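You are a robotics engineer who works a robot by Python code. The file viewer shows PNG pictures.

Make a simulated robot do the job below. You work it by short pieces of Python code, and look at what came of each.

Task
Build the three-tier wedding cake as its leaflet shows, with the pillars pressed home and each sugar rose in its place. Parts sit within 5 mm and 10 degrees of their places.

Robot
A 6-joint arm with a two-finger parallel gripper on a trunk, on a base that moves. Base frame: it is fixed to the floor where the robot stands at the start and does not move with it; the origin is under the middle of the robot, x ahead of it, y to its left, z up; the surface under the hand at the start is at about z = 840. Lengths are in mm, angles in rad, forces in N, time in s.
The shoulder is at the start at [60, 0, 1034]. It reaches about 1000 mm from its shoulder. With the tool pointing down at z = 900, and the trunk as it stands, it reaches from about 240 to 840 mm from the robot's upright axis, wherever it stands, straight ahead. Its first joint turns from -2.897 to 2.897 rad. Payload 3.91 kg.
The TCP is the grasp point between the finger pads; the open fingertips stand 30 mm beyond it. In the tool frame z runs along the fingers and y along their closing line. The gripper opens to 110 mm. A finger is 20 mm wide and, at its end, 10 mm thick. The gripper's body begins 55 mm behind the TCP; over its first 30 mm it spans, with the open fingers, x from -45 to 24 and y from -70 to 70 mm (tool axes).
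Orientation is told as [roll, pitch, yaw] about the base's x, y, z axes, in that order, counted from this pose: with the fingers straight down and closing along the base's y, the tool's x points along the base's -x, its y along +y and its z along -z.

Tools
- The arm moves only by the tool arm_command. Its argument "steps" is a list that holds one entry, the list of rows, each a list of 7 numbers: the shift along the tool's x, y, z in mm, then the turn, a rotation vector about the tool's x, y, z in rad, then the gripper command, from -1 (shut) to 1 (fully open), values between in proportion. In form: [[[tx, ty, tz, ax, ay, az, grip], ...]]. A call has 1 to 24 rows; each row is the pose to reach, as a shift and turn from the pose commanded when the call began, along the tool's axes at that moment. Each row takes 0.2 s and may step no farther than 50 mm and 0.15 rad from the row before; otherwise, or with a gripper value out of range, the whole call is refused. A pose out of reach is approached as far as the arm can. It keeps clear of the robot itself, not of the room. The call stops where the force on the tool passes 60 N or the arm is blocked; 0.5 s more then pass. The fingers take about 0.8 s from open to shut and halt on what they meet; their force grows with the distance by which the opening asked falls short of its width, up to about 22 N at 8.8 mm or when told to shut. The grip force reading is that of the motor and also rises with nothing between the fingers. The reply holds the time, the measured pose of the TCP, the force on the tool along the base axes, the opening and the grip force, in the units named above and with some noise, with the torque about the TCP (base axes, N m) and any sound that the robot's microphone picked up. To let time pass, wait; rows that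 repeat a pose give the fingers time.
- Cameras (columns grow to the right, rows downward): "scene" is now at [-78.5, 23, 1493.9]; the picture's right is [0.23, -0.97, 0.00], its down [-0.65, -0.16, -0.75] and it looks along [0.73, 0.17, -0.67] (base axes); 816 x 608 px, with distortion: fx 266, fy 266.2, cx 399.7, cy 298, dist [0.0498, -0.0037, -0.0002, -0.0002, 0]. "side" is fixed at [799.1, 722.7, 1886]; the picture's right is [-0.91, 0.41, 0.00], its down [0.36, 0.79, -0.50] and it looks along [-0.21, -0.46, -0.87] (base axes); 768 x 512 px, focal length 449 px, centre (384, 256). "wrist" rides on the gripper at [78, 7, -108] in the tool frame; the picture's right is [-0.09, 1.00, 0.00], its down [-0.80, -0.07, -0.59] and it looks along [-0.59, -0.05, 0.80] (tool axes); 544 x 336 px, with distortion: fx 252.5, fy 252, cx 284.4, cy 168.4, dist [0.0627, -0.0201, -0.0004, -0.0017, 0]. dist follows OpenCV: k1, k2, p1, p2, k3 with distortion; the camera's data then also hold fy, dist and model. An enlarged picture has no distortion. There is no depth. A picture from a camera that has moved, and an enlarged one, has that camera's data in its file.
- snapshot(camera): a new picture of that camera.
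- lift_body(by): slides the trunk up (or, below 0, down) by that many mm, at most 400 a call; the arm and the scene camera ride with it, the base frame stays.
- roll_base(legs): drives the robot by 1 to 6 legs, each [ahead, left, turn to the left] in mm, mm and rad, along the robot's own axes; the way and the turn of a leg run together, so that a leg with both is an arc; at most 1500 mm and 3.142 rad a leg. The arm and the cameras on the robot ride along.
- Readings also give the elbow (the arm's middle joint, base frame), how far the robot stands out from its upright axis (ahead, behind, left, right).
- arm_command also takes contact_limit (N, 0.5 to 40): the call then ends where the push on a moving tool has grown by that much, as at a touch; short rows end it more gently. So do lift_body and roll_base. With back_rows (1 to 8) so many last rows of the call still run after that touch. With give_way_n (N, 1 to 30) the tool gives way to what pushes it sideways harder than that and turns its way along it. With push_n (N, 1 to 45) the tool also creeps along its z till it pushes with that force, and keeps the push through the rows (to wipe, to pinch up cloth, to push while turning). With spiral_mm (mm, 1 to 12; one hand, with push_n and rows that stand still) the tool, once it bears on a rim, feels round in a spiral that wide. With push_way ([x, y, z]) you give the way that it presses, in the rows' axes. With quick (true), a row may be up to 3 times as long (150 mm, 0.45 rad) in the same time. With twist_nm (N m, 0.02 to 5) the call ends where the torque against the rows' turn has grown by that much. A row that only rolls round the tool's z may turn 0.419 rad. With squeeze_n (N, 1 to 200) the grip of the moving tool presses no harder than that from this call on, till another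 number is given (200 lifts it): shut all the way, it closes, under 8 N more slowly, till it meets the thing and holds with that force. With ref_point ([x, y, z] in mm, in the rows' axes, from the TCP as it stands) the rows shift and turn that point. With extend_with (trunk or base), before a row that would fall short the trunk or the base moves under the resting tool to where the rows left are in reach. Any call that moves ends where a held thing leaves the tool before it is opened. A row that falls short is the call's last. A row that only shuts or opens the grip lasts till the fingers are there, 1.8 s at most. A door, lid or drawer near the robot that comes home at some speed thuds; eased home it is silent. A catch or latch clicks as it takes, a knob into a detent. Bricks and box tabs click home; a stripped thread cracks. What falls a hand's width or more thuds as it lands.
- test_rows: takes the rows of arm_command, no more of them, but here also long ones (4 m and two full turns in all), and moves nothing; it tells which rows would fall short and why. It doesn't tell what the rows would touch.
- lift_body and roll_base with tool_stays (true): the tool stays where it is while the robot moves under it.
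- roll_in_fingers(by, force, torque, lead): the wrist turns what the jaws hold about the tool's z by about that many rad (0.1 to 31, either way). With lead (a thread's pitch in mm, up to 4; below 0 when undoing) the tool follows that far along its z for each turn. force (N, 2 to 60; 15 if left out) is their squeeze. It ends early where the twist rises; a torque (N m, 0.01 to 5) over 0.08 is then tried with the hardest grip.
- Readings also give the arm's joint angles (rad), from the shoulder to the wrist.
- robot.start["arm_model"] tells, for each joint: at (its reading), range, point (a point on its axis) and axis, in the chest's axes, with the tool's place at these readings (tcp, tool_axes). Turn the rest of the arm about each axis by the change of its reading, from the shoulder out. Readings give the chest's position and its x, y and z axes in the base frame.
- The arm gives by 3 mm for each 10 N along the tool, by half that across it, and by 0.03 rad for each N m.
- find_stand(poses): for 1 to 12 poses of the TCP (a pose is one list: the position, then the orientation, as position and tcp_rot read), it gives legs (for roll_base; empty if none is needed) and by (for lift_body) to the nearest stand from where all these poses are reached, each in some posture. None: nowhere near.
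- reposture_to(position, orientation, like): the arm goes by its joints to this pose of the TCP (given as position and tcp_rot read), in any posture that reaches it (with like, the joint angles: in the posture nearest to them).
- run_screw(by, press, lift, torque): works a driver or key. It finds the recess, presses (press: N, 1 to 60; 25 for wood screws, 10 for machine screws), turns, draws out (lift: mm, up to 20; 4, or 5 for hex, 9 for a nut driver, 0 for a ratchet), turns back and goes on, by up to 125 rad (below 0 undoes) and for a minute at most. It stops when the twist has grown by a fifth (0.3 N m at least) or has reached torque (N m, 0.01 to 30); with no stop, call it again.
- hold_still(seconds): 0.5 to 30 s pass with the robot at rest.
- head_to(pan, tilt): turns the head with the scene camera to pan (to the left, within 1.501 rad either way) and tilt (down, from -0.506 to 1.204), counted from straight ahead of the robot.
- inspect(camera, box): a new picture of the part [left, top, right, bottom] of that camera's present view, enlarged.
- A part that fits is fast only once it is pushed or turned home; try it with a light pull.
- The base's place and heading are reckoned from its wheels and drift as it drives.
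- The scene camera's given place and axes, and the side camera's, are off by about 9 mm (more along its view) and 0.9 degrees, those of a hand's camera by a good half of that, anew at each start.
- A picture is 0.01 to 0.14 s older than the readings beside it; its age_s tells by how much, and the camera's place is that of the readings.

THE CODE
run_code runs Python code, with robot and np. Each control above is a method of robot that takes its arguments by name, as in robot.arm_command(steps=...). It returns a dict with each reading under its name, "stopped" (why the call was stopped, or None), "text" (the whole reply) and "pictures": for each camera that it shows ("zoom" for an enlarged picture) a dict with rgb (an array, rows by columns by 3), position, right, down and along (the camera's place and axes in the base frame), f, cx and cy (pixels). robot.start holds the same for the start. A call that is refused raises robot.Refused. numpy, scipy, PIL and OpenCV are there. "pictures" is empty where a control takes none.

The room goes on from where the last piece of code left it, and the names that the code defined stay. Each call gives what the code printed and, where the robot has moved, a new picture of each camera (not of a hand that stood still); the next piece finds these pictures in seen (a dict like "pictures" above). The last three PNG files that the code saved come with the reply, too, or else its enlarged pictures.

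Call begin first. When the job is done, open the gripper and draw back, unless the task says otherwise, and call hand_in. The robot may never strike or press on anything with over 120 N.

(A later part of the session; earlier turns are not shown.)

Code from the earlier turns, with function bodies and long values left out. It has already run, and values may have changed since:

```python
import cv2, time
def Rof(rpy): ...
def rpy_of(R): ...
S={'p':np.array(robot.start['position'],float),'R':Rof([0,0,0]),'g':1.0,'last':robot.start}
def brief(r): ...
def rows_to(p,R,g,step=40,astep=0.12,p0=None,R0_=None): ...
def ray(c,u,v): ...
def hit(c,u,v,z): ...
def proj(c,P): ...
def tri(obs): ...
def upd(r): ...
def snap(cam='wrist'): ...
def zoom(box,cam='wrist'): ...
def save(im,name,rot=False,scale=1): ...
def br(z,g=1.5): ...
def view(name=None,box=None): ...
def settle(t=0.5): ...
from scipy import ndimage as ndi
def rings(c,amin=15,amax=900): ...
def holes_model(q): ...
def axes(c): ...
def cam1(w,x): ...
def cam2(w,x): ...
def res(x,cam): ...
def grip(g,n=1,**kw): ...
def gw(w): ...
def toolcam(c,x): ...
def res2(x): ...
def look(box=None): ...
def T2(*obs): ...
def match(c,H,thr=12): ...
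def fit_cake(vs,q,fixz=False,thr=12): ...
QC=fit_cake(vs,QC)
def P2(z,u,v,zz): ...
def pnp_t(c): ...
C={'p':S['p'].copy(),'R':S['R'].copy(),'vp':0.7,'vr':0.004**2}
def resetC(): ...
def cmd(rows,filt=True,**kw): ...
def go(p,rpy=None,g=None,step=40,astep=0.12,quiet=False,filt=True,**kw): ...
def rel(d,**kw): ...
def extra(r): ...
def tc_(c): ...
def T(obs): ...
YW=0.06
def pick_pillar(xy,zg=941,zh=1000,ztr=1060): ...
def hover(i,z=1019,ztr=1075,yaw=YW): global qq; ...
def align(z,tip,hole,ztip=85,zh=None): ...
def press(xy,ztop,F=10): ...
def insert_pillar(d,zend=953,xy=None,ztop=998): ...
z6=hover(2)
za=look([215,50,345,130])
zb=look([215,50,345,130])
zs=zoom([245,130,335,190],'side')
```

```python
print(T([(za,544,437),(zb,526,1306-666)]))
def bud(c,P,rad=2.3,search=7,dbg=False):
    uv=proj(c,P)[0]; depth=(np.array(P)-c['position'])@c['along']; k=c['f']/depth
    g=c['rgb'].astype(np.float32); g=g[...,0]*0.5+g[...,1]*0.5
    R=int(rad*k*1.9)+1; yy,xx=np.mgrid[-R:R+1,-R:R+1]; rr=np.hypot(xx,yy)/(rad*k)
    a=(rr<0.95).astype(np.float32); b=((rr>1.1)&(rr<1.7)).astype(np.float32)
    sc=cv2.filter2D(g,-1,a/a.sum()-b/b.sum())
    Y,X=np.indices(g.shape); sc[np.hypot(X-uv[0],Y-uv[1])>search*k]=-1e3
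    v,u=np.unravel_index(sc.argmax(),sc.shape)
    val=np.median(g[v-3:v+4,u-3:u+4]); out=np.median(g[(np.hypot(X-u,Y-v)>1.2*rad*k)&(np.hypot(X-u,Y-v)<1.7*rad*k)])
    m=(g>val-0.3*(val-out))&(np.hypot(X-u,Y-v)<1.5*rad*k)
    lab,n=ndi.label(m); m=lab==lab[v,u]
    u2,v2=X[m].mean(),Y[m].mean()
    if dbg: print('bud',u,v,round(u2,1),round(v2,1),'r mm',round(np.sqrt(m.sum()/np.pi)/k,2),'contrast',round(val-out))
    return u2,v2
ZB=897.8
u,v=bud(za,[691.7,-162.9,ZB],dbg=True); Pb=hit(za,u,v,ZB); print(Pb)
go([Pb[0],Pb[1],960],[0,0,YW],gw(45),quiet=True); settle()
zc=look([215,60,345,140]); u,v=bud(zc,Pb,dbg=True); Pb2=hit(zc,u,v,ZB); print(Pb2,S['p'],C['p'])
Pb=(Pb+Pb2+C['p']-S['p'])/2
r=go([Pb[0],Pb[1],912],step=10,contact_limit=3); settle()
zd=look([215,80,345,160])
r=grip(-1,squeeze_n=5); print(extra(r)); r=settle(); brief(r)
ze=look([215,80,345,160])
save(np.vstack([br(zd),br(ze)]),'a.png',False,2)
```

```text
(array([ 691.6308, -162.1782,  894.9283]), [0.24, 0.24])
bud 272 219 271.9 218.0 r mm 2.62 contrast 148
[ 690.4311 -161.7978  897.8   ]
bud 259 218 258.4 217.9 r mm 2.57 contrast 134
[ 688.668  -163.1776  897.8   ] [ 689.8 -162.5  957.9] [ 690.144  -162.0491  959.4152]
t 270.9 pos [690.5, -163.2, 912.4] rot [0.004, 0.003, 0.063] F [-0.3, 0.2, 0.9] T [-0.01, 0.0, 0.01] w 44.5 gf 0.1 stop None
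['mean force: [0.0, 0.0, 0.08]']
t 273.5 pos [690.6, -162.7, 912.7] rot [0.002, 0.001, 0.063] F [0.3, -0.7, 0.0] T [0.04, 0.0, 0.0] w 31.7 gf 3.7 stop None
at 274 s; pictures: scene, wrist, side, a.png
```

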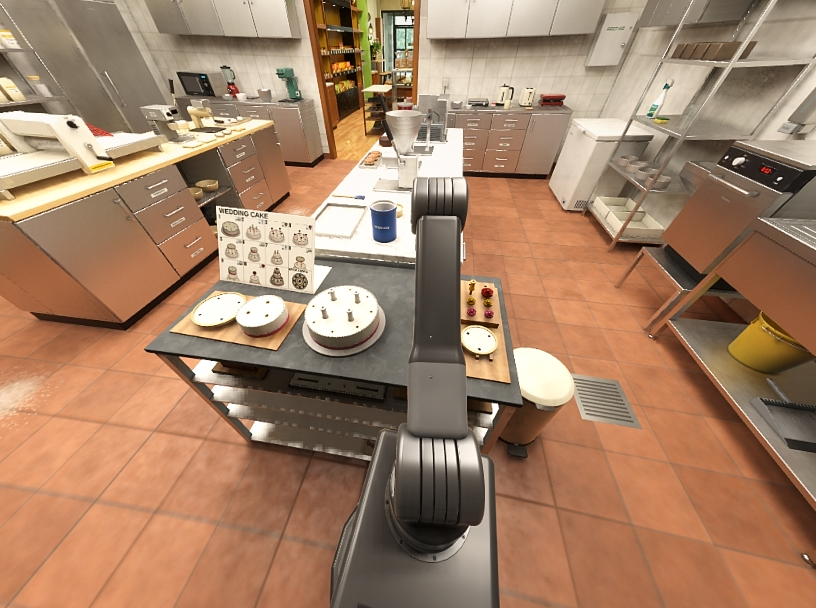

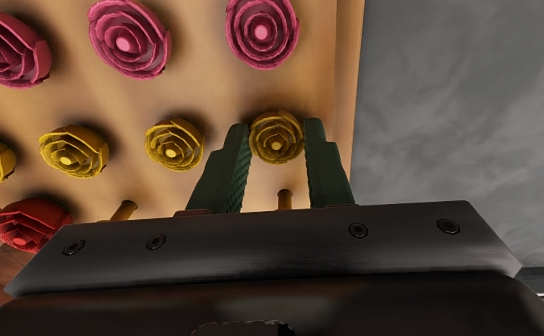

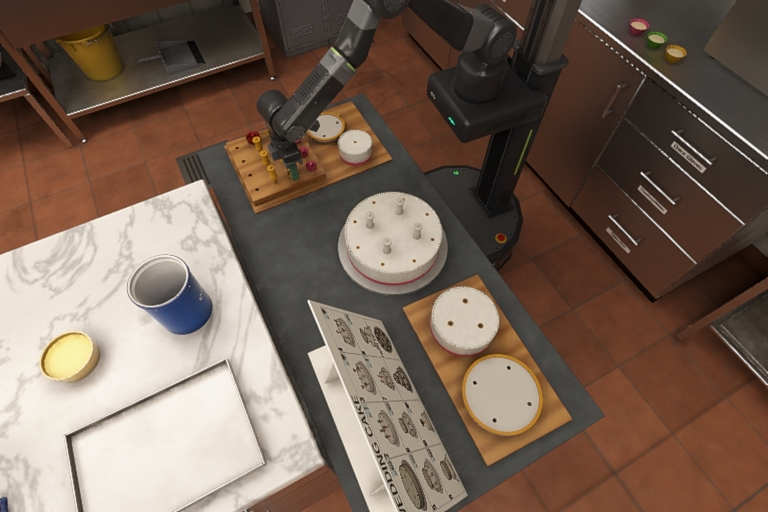

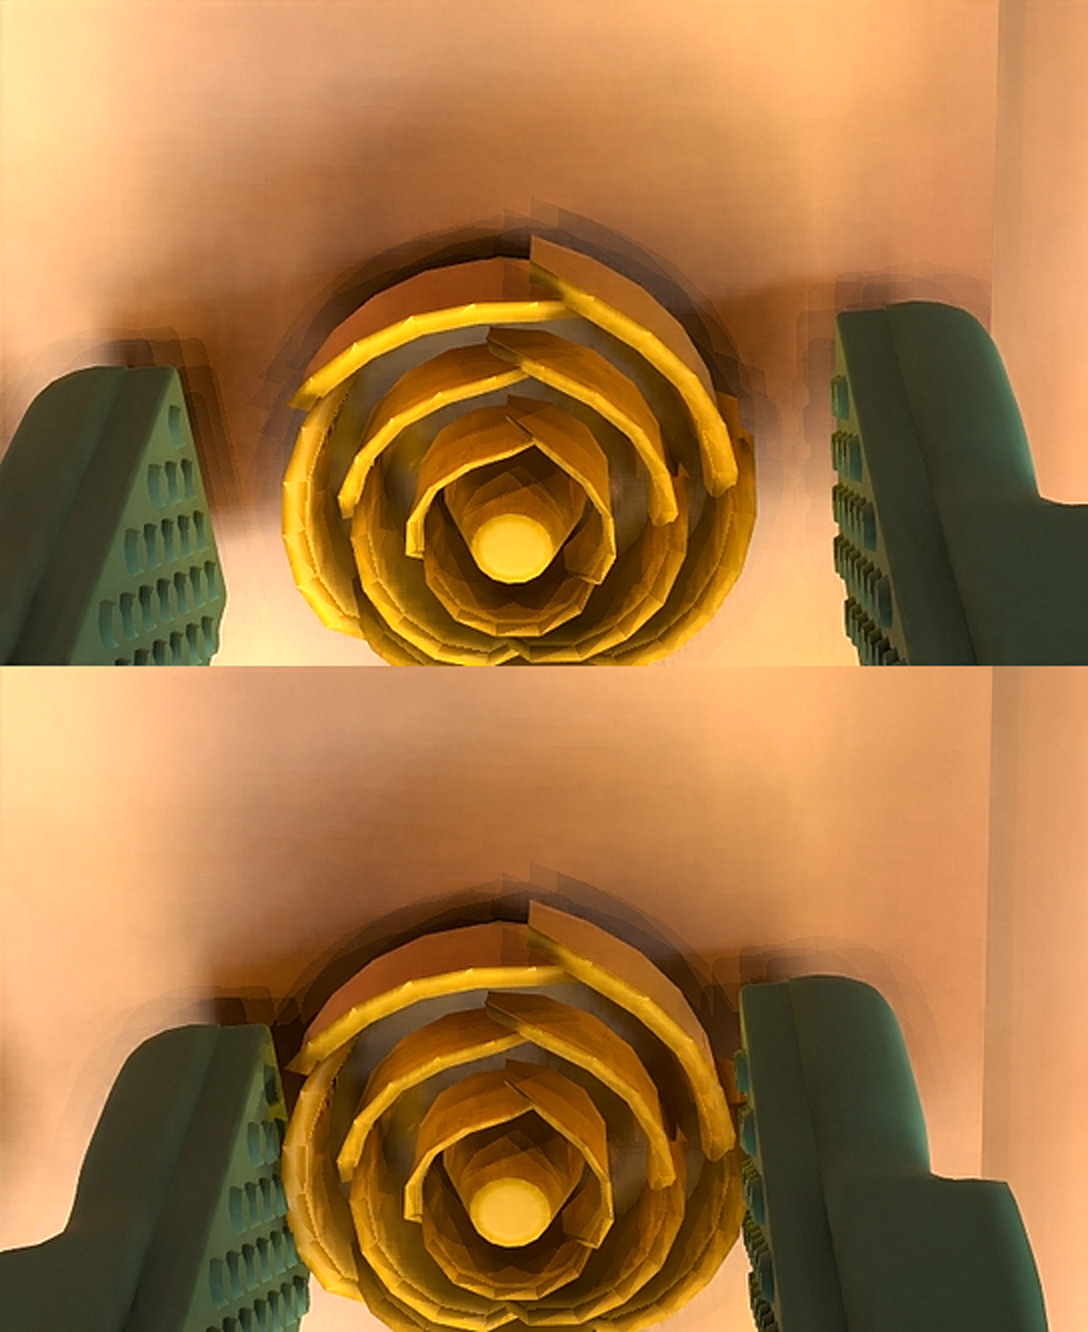

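```python
pg=S['p'].copy(); cg=C['p'].copy()
r=rel([0,0,30],step=5,contact_limit=4)
r=rel([0,0,50],step=15); settle()
zf_=look([215,80,345,160]); zg_=look([235,65,325,125])
pz=proj(seen['side'],S['p']+[0,0,-40])[0]; zs=zoom([pz[0]-36,pz[1]-24,pz[0]+36,pz[1]+24],'side'); save(zs,'b.png')
save(np.vstack([br(zf_),br(zg_)]),'a.png',False,2)
u,v=bud(zf_,S['p']+[0,0,-15],dbg=True)
for zz in (14,16,18): print(hit(tc_(zf_),u,v,zz))
```

```text
t 275.1 pos [691.0, -161.7, 942.3] rot [0.002, 0.001, 0.063] F [0.0, 0.4, -0.1] T [0.03, 0.0, -0.02] w 31.7 gf 3.9 stop None
t 276.5 pos [690.8, -161.6, 993.4] rot [0.002, 0.001, 0.063] F [-0.1, -0.1, 0.9] T [-0.02, -0.01, -0.02] w 31.7 gf 3.8 stop None
bud 255 273 255.1 273.3 r mm 2.41 contrast 128
[ 1.9265  0.2371 14.    ]
[ 0.7208  0.0434 16.    ]
[-0.4849 -0.1502 18.    ]
at 277 s; pictures: scene, wrist, side, b.png, a.png
```

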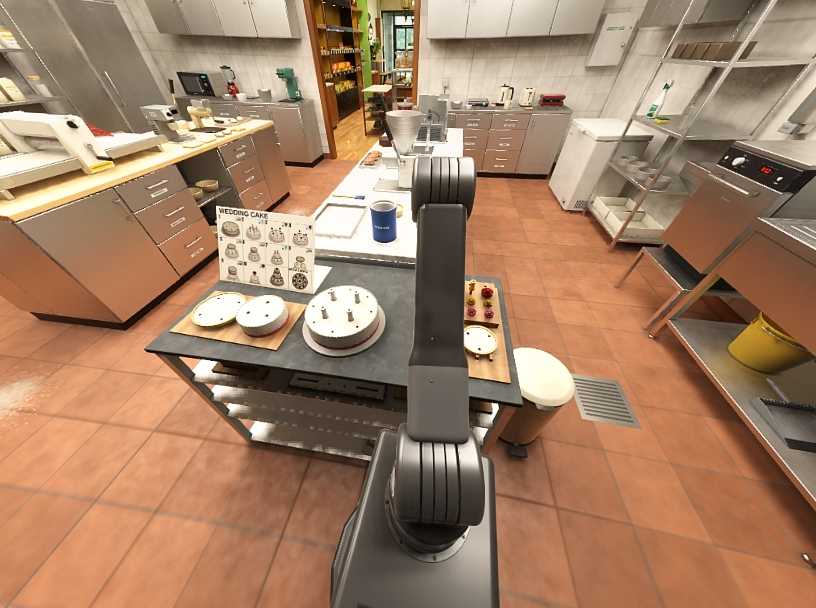

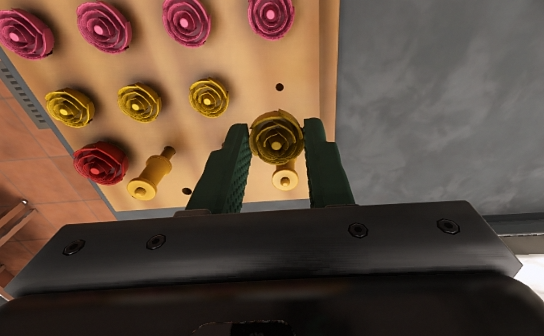

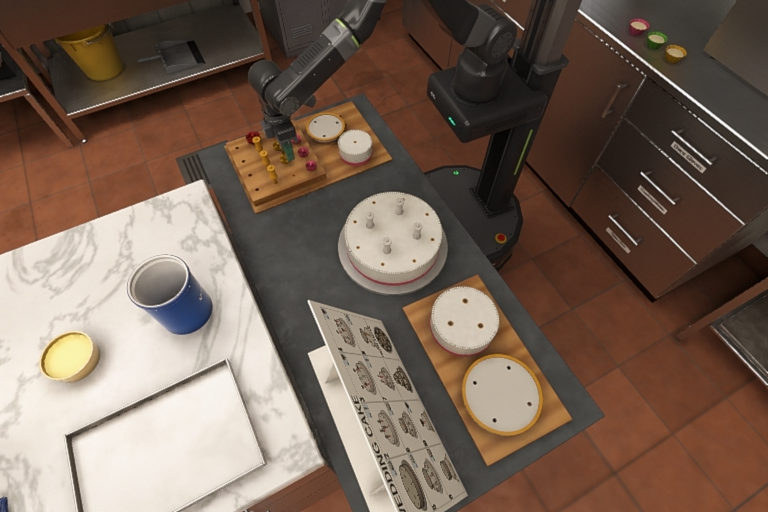

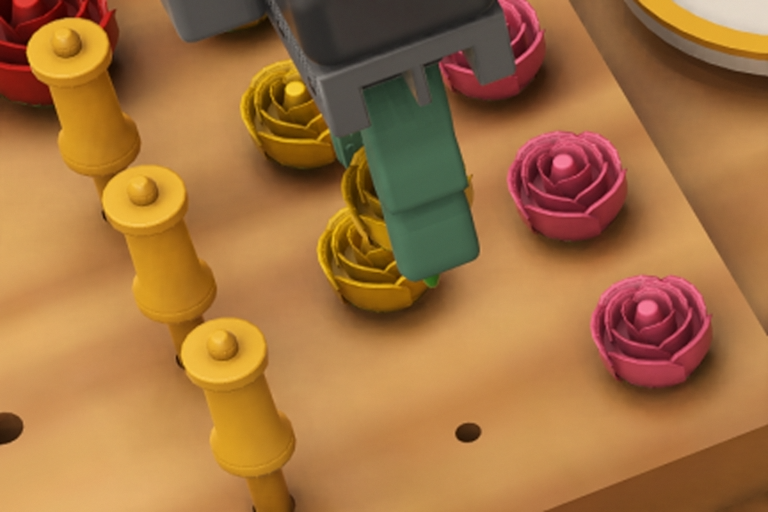

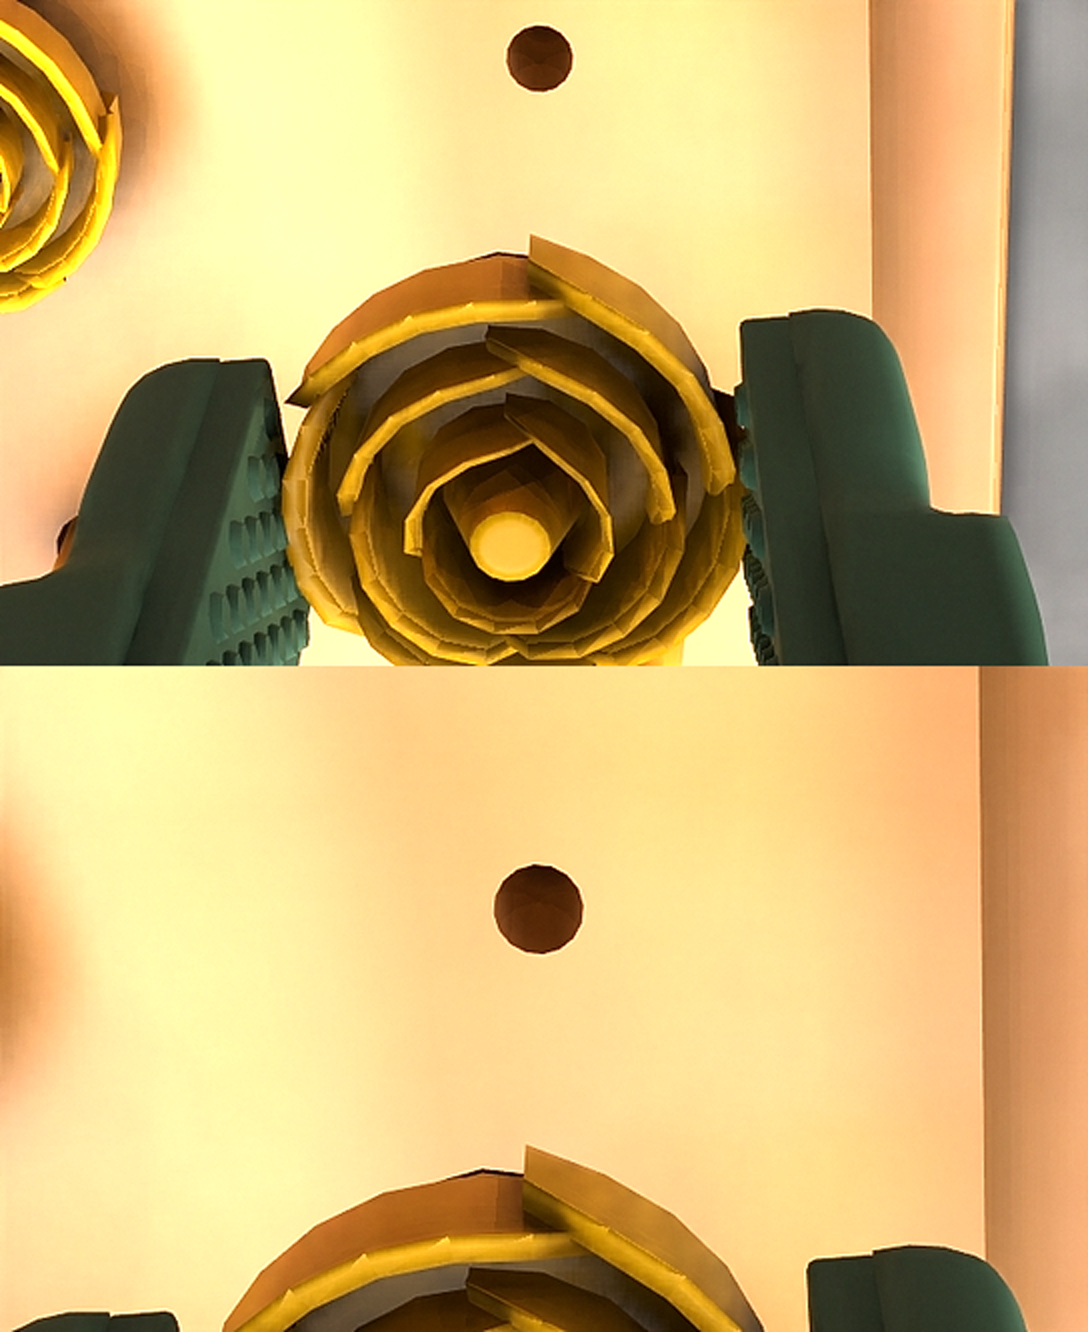

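```python
Ph=P2(zg_,539,909-666,878.3); print('tray hole',Ph,'grasp',pg,cg,'now',S['p'],C['p'], S['R'].T@(Ph-S['p']))
def ring_zoom(c,P,rout=5.5):
    uv=proj(c,P)[0]; k=c['f']/((np.array(P)-c['position'])@c['along'])
    B=c['rgb'][...,2].astype(float); Y,X=np.indices(B.shape); rr=np.hypot(X-uv[0],Y-uv[1])
    b=np.percentile(B[rr<2*rout*k],80)
    m=ndi.binary_fill_holes(B<0.7*b); lab,n=ndi.label(m); l=lab[int(round(uv[1])),int(round(uv[0]))]
    assert l>0
    m=lab==l; r=np.sqrt(m.sum()/np.pi)/k
    return X[m].mean(),Y[m].mean(),r
def hover_rose(P,yaw,ztr=1060,d=80):
    go([P[0],P[1],ztr],[0,0,yaw],quiet=True)
    go([P[0],P[1],P[2]+d],step=20,quiet=True); settle()
    z=look([235,70,325,130]); u,v,r=ring_zoom(z,P); Ph=hit(z,u,v,P[2])
    print('hole',Ph.round(1),'r',round(r,2),'in tool',(S['R'].T@(Ph-S['p'])).round(1))
    return z,Ph
H=holes_model(QC)
rel([0,0,60],quiet=True)
z7,Ph=hover_rose(H[11],YW)
pz=proj(seen['side'],H[11])[0]; zs=zoom([pz[0]-36,pz[1]-32,pz[0]+36,pz[1]+16],'side'); save(zs,'b.png'); save(z7,'a.png',False,2)
```

```text
tray hole [ 690.2353 -161.4168  878.3   ] grasp [ 690.6 -162.7  912.7] [ 689.9087 -162.4877  912.0961] now [ 690.7 -161.6  993.4] [ 690.2682 -162.1796  992.3891] [  0.3371  -0.0181 115.1006]
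hole [635.7 169.2 918.7] r 16.28 in tool [-14.5   1.6  79.4]
at 282 s; pictures: scene, wrist, side, b.png, a.png
```

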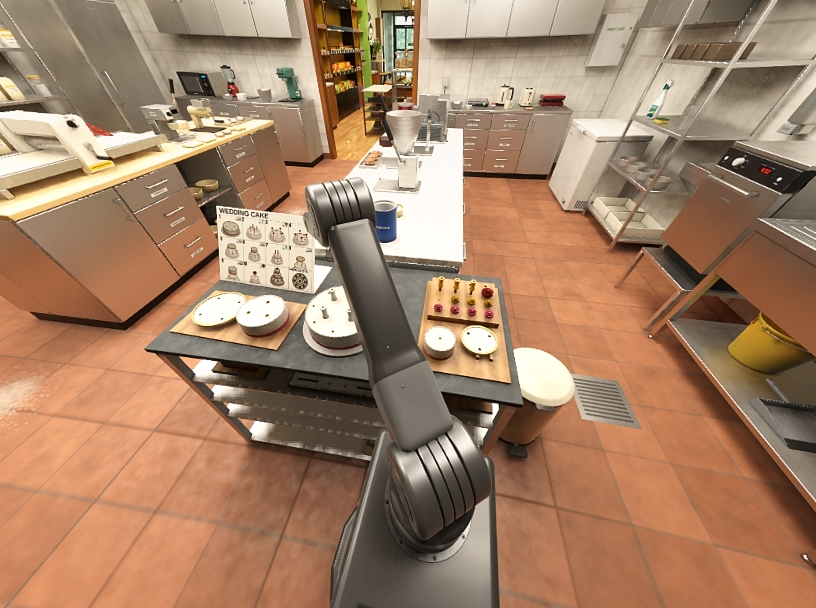

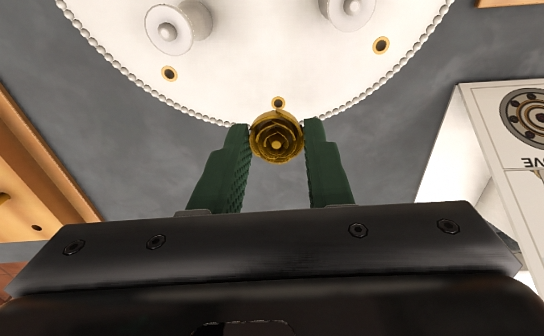

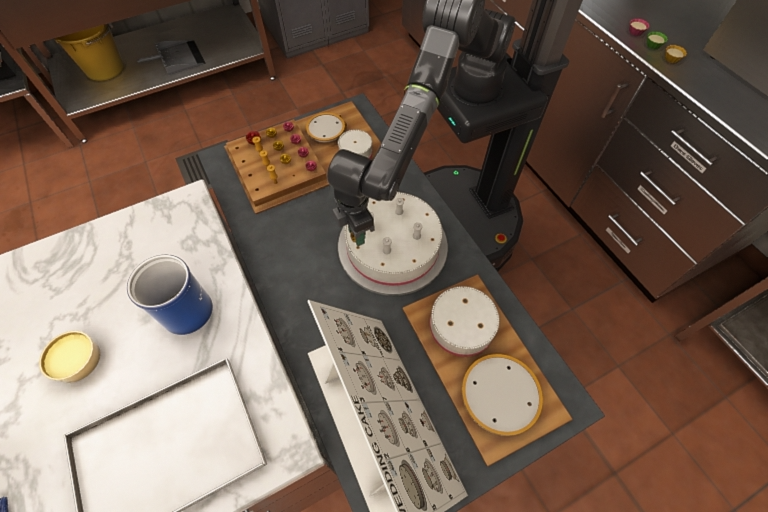

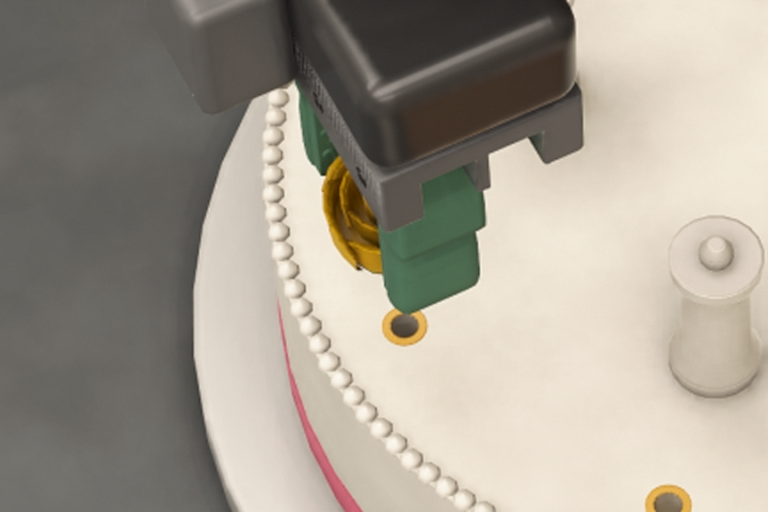

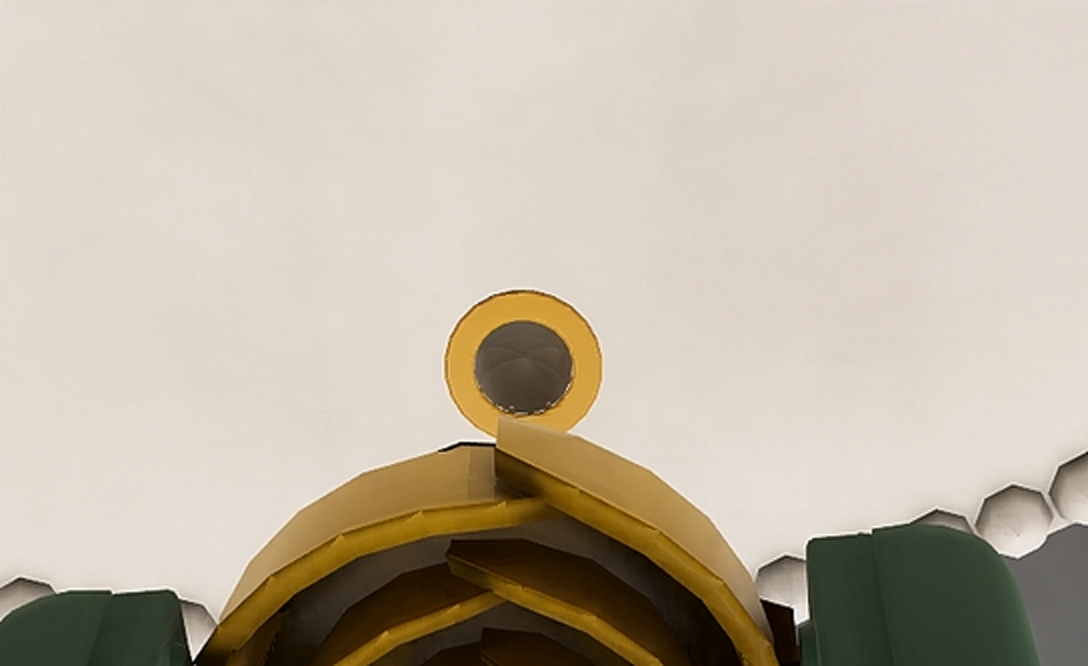

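```python
def ring_zoom(c,P,rout=5.5):
    uv=proj(c,P)[0]; k=c['f']/((np.array(P)-c['position'])@c['along'])
    Rr=c['rgb'][...,0].astype(float); Y,X=np.indices(Rr.shape); rr=np.hypot(X-uv[0],Y-uv[1])
    b=np.percentile(Rr[rr<2*rout*k],80)
    m=cv2.morphologyEx((Rr<0.72*b).astype(np.uint8),cv2.MORPH_OPEN,np.ones((3,3)))>0
    m=ndi.binary_fill_holes(m); lab,n=ndi.label(m); l=np.bincount(lab[(rr<3*k)&(lab>0)]).argmax()
    m=lab==l; r=np.sqrt(m.sum()/np.pi)/k
    return X[m].mean(),Y[m].mean(),r
u,v,rr=ring_zoom(z7,H[11]); Ph=hit(z7,u,v,H[11,2]); print(u*2,v*2,rr,Ph,S['p'],C['p'])
off=np.array([0.4,0,50])
def aim(Ph,off):
    tip=S['p']+S['R']@np.array([off[0],off[1],off[2]])
    d1=Ph-tip
    return np.array([d1[0],d1[1],0])
d=aim(Ph,off); print(d)
rel(d+[0,0,-20],step=10,quiet=True)
r=go(C['p']*[1,1,0]+[0,0,951],step=1.5,contact_limit=2); r=settle(); brief(r)
zs=zoom([pz[0]-36,pz[1]-32,pz[0]+36,pz[1]+16],'side'); save(zs,'b.png'); z8=look([215,80,345,160]); save(z8,'a.png',False,2)
```

```text
522.7980295566502 366.71045429666117 3.3062301638174016 [621.2455 166.3293 918.7   ] [621.4 166.6 998.1] [621.764  166.0134 998.4333]
[ 0.3008 -0.3431  0.    ]
t 286.4 pos [622.6, 164.6, 956.2] rot [0.002, 0.001, 0.061] F [-0.5, 0.6, 0.3] T [0.01, 0.0, 0.0] w 31.5 gf 3.3 stop stopped in row 15: the force on the tool changed by as much as was asked; the commanded pose now lies on the row's line, as far along as the tool got
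["stopped in row 15: the force on the tool changed by as much as was asked; the commanded pose now lies on the row's line, as far along as the tool got"]
t 286.9 pos [622.6, 164.5, 956.2] rot [0.003, 0.002, 0.06] F [-0.8, 0.5, 0.8] T [0.04, 0.0, -0.02] w 31.5 gf 3.7 stop None
at 287 s; pictures: scene, wrist, side, b.png, a.png
```

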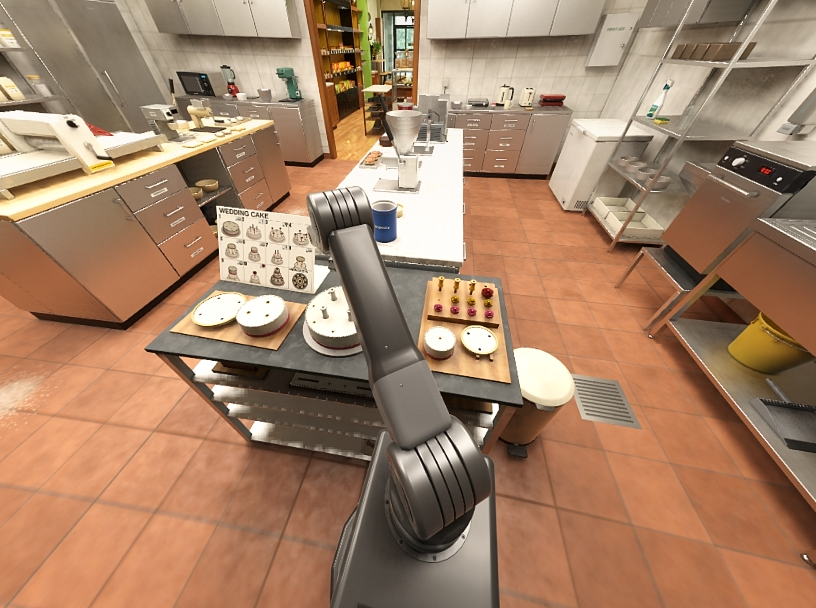

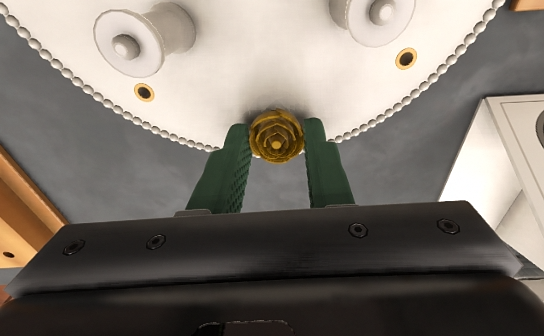

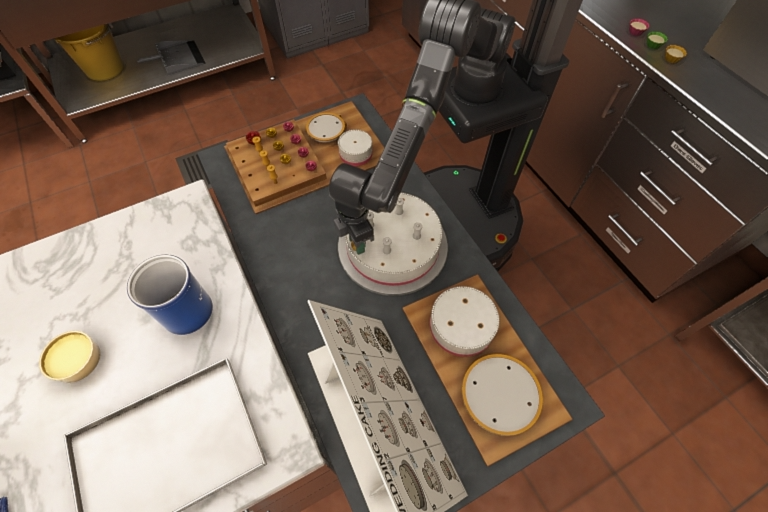

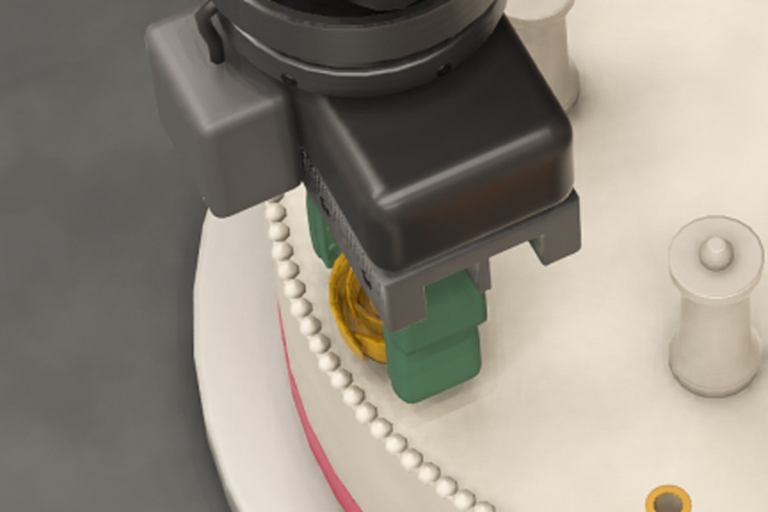

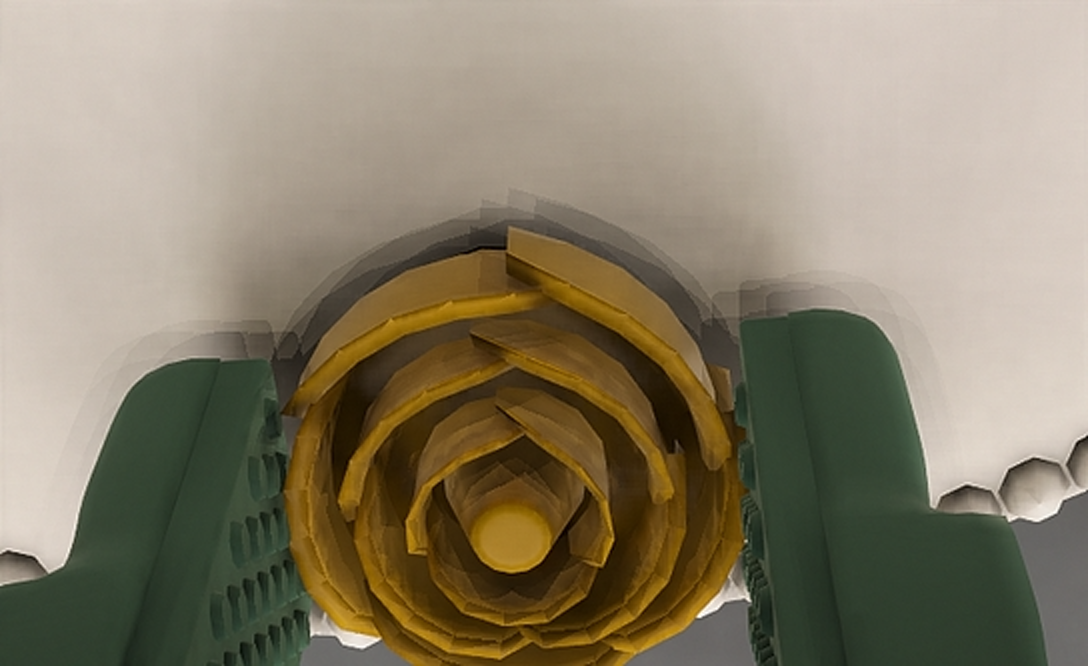

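```python
rel([-0.7,0.7,0],quiet=True)
for i in range(7):
    r=cmd([[0,0,1,0,0,0,-1]]*4,filt=False); print(C['p'][2].round(1),r['position'],r['gripper_width'],extra(r))
    mf=r.get('mean force',r['force'])
    if mf[2]>3 or 'snap' in r['text']: break
z8=look([215,80,345,160]); save(z8,'a.png',False,2); print(r.keys())
```

```text
956.0 [621.2, 166.3, 957.8] 31.5 ['mean force: [0.08, -0.19, 0.27]']
955.0 [620.7, 166.1, 957.6] 31.5 ['mean force: [0.77, 0.68, 2.47]']
954.0 [621.8, 166.3, 955.8] 31.5 ['mean force: [0.16, -1.03, 3.34]']
dict_keys(['stopped', 'text', 'clock', 'position', 'tcp_rot', 'force', 'mean force', 'wrist_torque', 'gripper_width', 'grip_force', 'joint angles', 'elbow', "joints allow a turn about the tool's z of", 'trunk travel left (down, up)', 'robot x, y, heading', 'stands out', 'chest position', 'chest axes', 'head pan, tilt', 'pictures'])
at 290 s; pictures: scene, wrist, side, a.png
```

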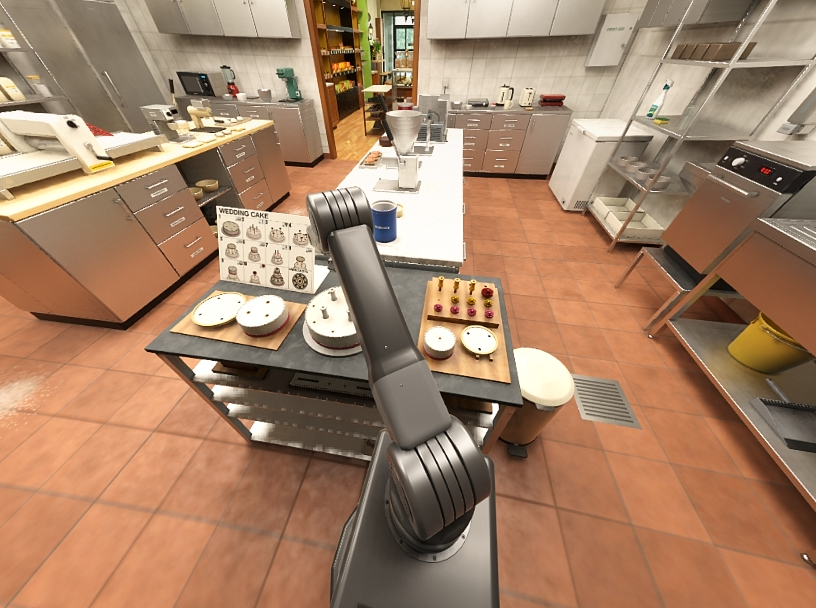

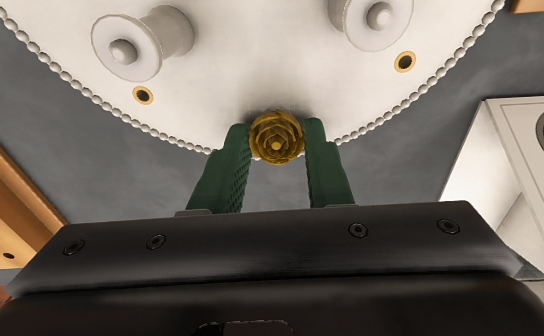

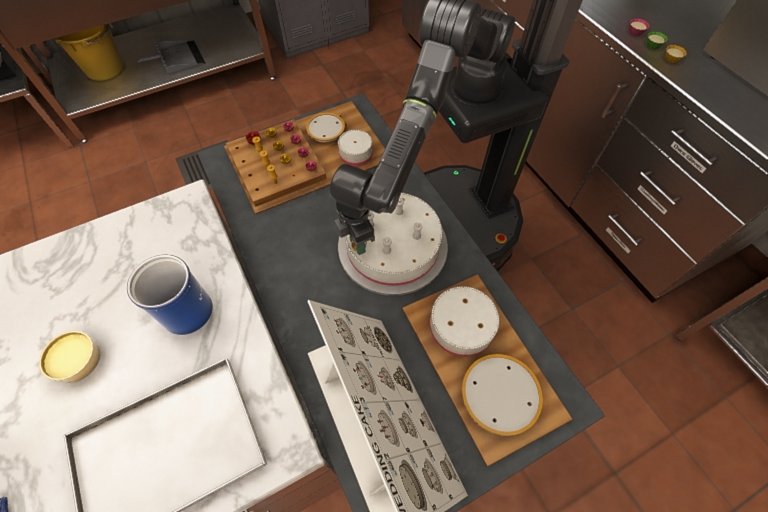

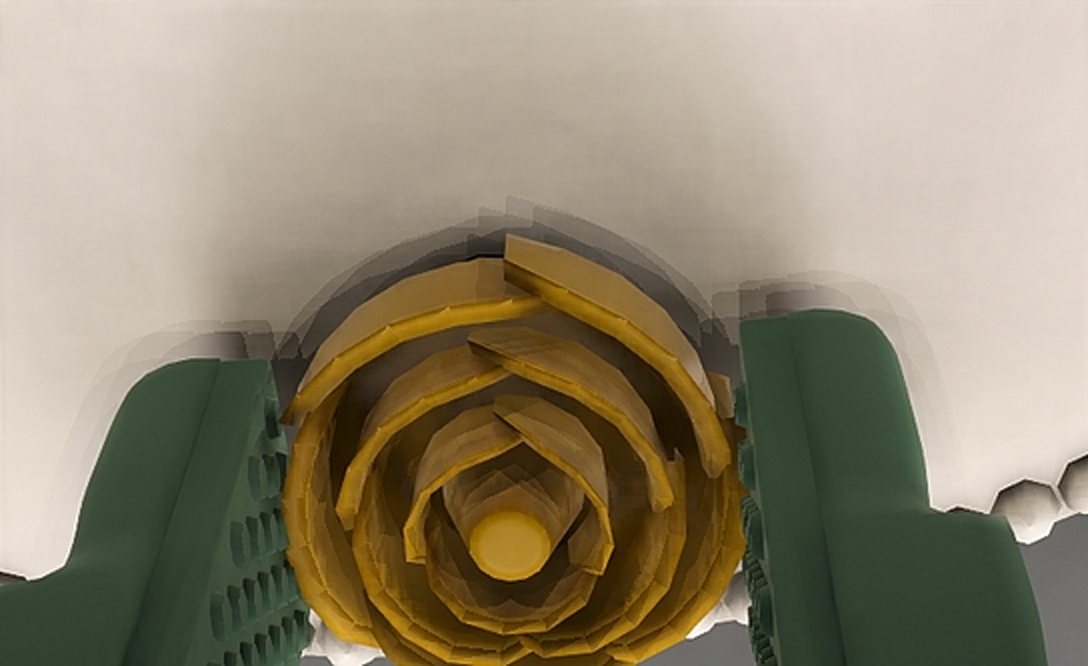

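```python
r=rel([0,0,1],quiet=True); r=grip(gw(45)); print(extra(r))
rel([0,0,70],step=20,quiet=True); settle()
Pr=H[11]+[0,0,21]
def zat(P,half=45,cam='wrist'):
    c=look() if cam=='wrist' else snap(cam)
    uv=proj(c,P)[0]; box=[uv[0]-half,uv[1]-half*0.6,uv[0]+half,uv[1]+half*0.6]
    W,Hh=c['rgb'].shape[1],c['rgb'].shape[0]
    dx=max(0,-box[0])-max(0,box[2]-W); dy=max(0,-box[1])-max(0,box[3]-Hh)
    box=[box[0]+dx,box[1]+dy,box[2]+dx,box[3]+dy]
    return look(box) if cam=='wrist' else zoom(box,cam)
za=zat(Pr)
go([625,60,1040],[0,0,1.2],1,quiet=True)
go([630,70,985],[0,-0.6,1.57],1); settle()
zb=zat(Pr); save(np.vstack([za['rgb'],zb['rgb'][::-1,::-1]]),'a.png',False,2)
```

```text
['mean force: [0.02, -0.5, 0.96]']
t 297.2 pos [629.3, 72.2, 985.7] rot [0.0, -0.593, 1.573] F [-0.1, 0.5, 0.3] T [0.04, 0.01, 0.01] w 109.6 gf 0.1 stop None
at 298 s; pictures: scene, wrist, side, a.png
```

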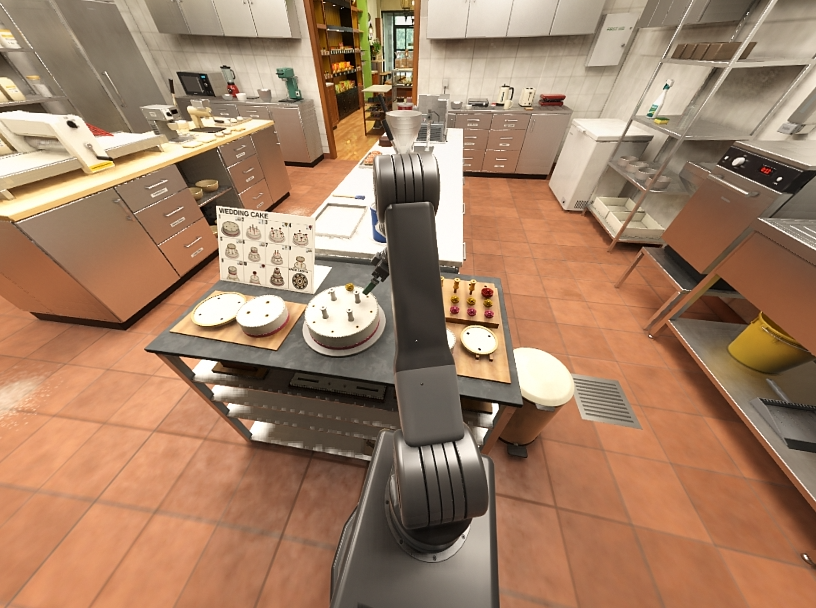

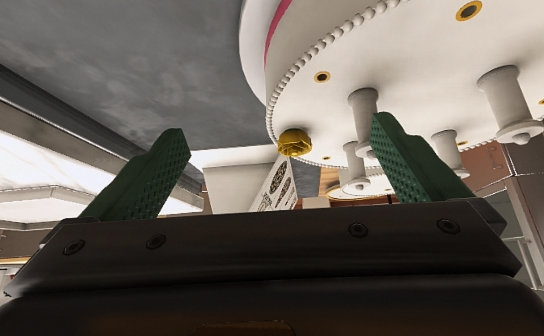

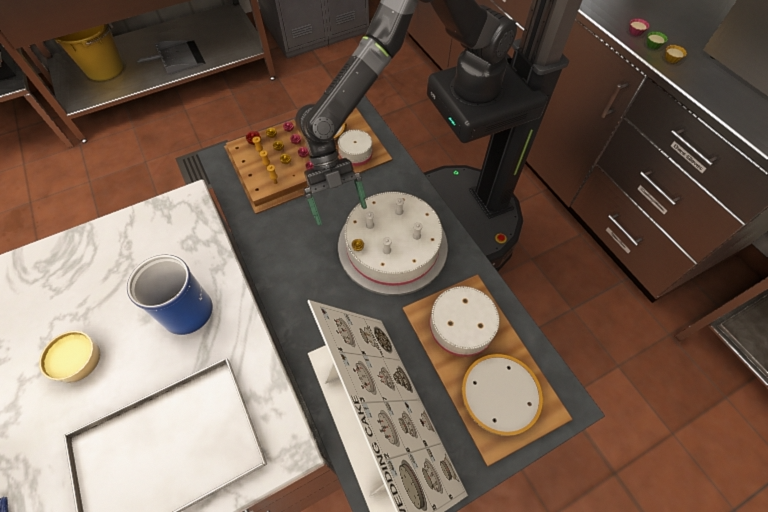

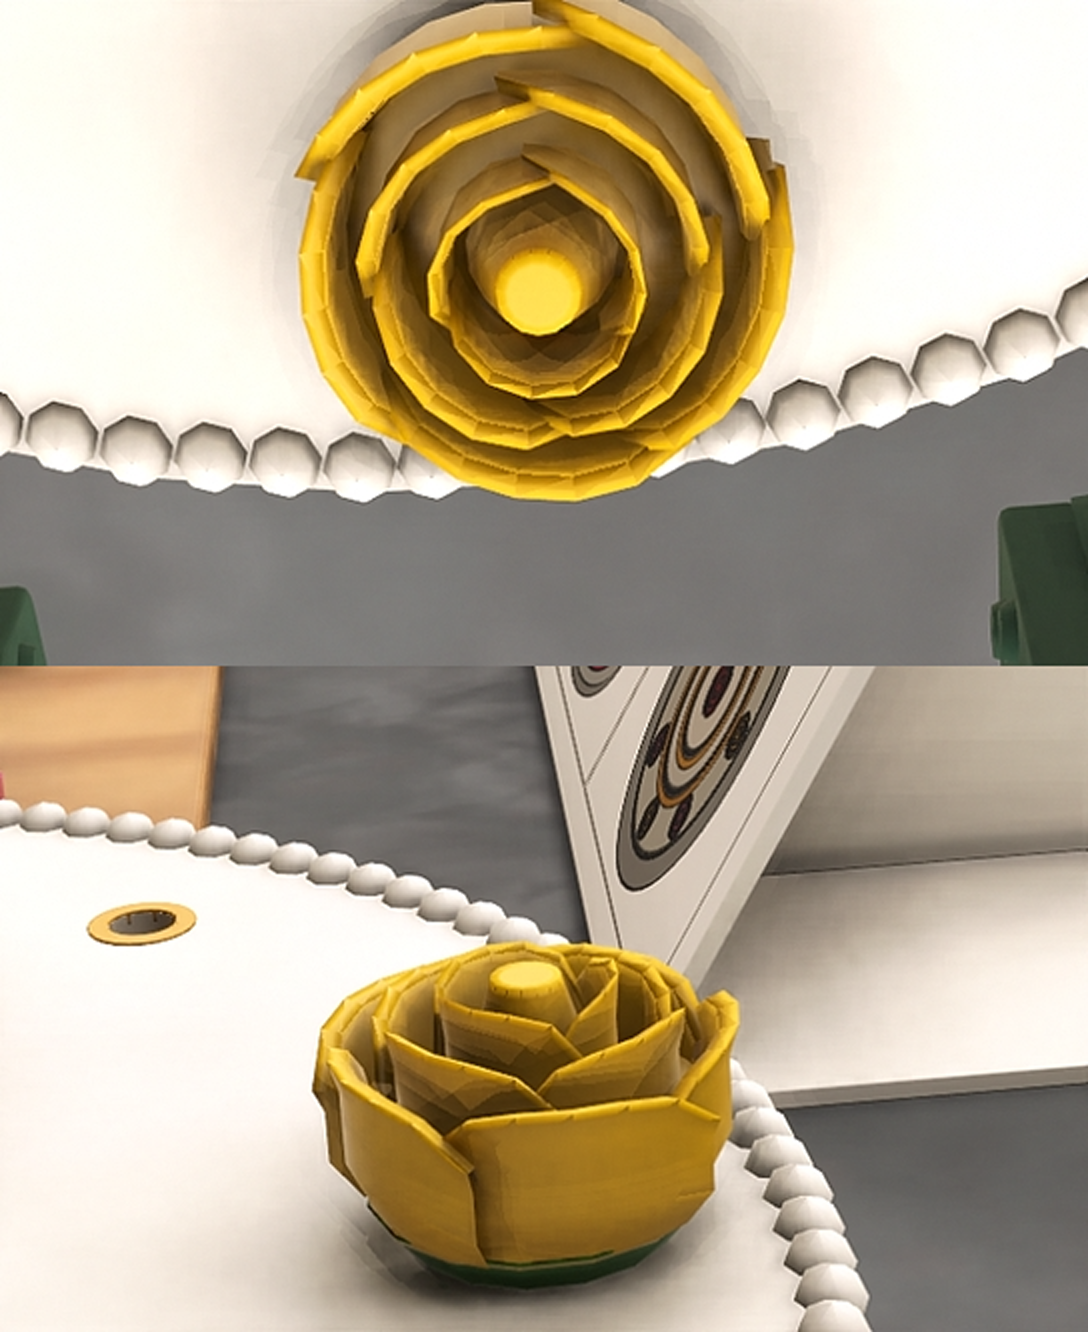

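```python
print(T([(za,538,297),(zb,1087-527,665-308)]))
go([630,60,1050],[0,0,1.2],quiet=True)
ZT=875.3; ZB=896.3
def pick_rose(xy,zb=ZB,zg=911.5,wopen=45,wexp=31.7,sq=5,ztr=1030):
    go([xy[0]-10,xy[1],ztr],[0,0,YW],gw(wopen),quiet=True)
    go([xy[0],xy[1],zb+62],step=30,quiet=True); settle()
    zc=look([215,60,345,140]); u,v=bud(zc,[xy[0],xy[1],zb],dbg=True); Pb=hit(zc,u,v,zb)+0.6*(C['p']-S['p'])*[1,1,0]
    print('bud at',Pb.round(1)); assert np.linalg.norm(Pb[:2]-xy)<5
    r=go([Pb[0],Pb[1],zg],step=10,contact_limit=4,quiet=True); assert not r['stopped']
    r=grip(-1,squeeze_n=sq); r=settle(); brief(r); assert abs(r['gripper_width']-wexp)<3
    dz=(S['p'][2]+C['p'][2])/2-zb
    r=rel([0,0,30],step=5,contact_limit=4,quiet=True); assert not r['stopped']
    go(C['p']*[1,1,0]+[0,0,ztr+10],step=30,quiet=True)
    z=look([215,80,345,160]); u,v=bud(z,S['p']+S['R']@[0,0,dz],dbg=True); off=hit(tc_(z),u,v,dz); print('off',off.round(1))
    return off,z
def place_rose(P,yaw,off,hb=21.2,ztr=1050,wopen=45,stem=18,dh=88,F=2.5):
    z,Ph=hover_rose(P,yaw,ztr,dh); save(z,'b.png')
    assert np.linalg.norm(Ph-P)<3.5
    d=aim(Ph,[off[0],off[1],55]); print('shift',d.round(1))
    zs=P[2]+hb+off[2]
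    go(C['p']*[1,1,0]+d+[0,0,zs+stem+6],step=10,quiet=True)
    r=go(C['p']*[1,1,0]+[0,0,zs+1],step=1.5,contact_limit=3,quiet=True)
    print('down',r['position'],'expected seat',round(zs,1),r['force'])
    if r['position'][2]>zs+5: print('NOT IN'); return False
    for i in range(6):
        r=cmd([[0,0,1,0,0,0,-1]]*4,filt=False); mf=r.get('mean force',r['force'])
        if mf[2]>F: break
    print('seat',r['position'],extra(r))
    rel([0,0,1],quiet=True); r=grip(gw(wopen))
    rel([0,0,40],step=15,quiet=True); rel([0,0,50],step=30,quiet=True)
    return True
Y1=np.array([690.6,-162.0]); DY=np.array([3.6,-59.4]); DX=np.array([-55.2,-3.4])
off,z=pick_rose(Y1+DY); save(z,'a.png')
ok=place_rose(H[5],YW,off)
```

```text
(array([619.7313, 165.6732, 941.5928]), [0.93, 0.93])
bud 252 225 252.1 224.7 r mm 2.58 contrast 134
bud at [ 694.6 -222.1  896.3]
t 308.2 pos [695.1, -220.3, 911.3] rot [0.002, 0.002, 0.056] F [-0.2, -0.6, 0.0] T [0.01, -0.01, 0.01] w 31.6 gf 5.3 stop None
bud 256 274 255.5 273.7 r mm 2.44 contrast 119
off [ 1.2  0.2 15. ]
hole [509.2 258.2 918.7] r 3.29 in tool [-1.5  0.3 88. ]
shift [2.7 0.2 0. ]
down [509.5, 257.5, 957.2] expected seat 954.9 [0.5, 0.8, -0.6]
seat [508.2, 258.4, 953.2] ['mean force: [0.84, 0.62, 4.04]']
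at 329 s; pictures: scene, wrist, side, a.png, b.png
```

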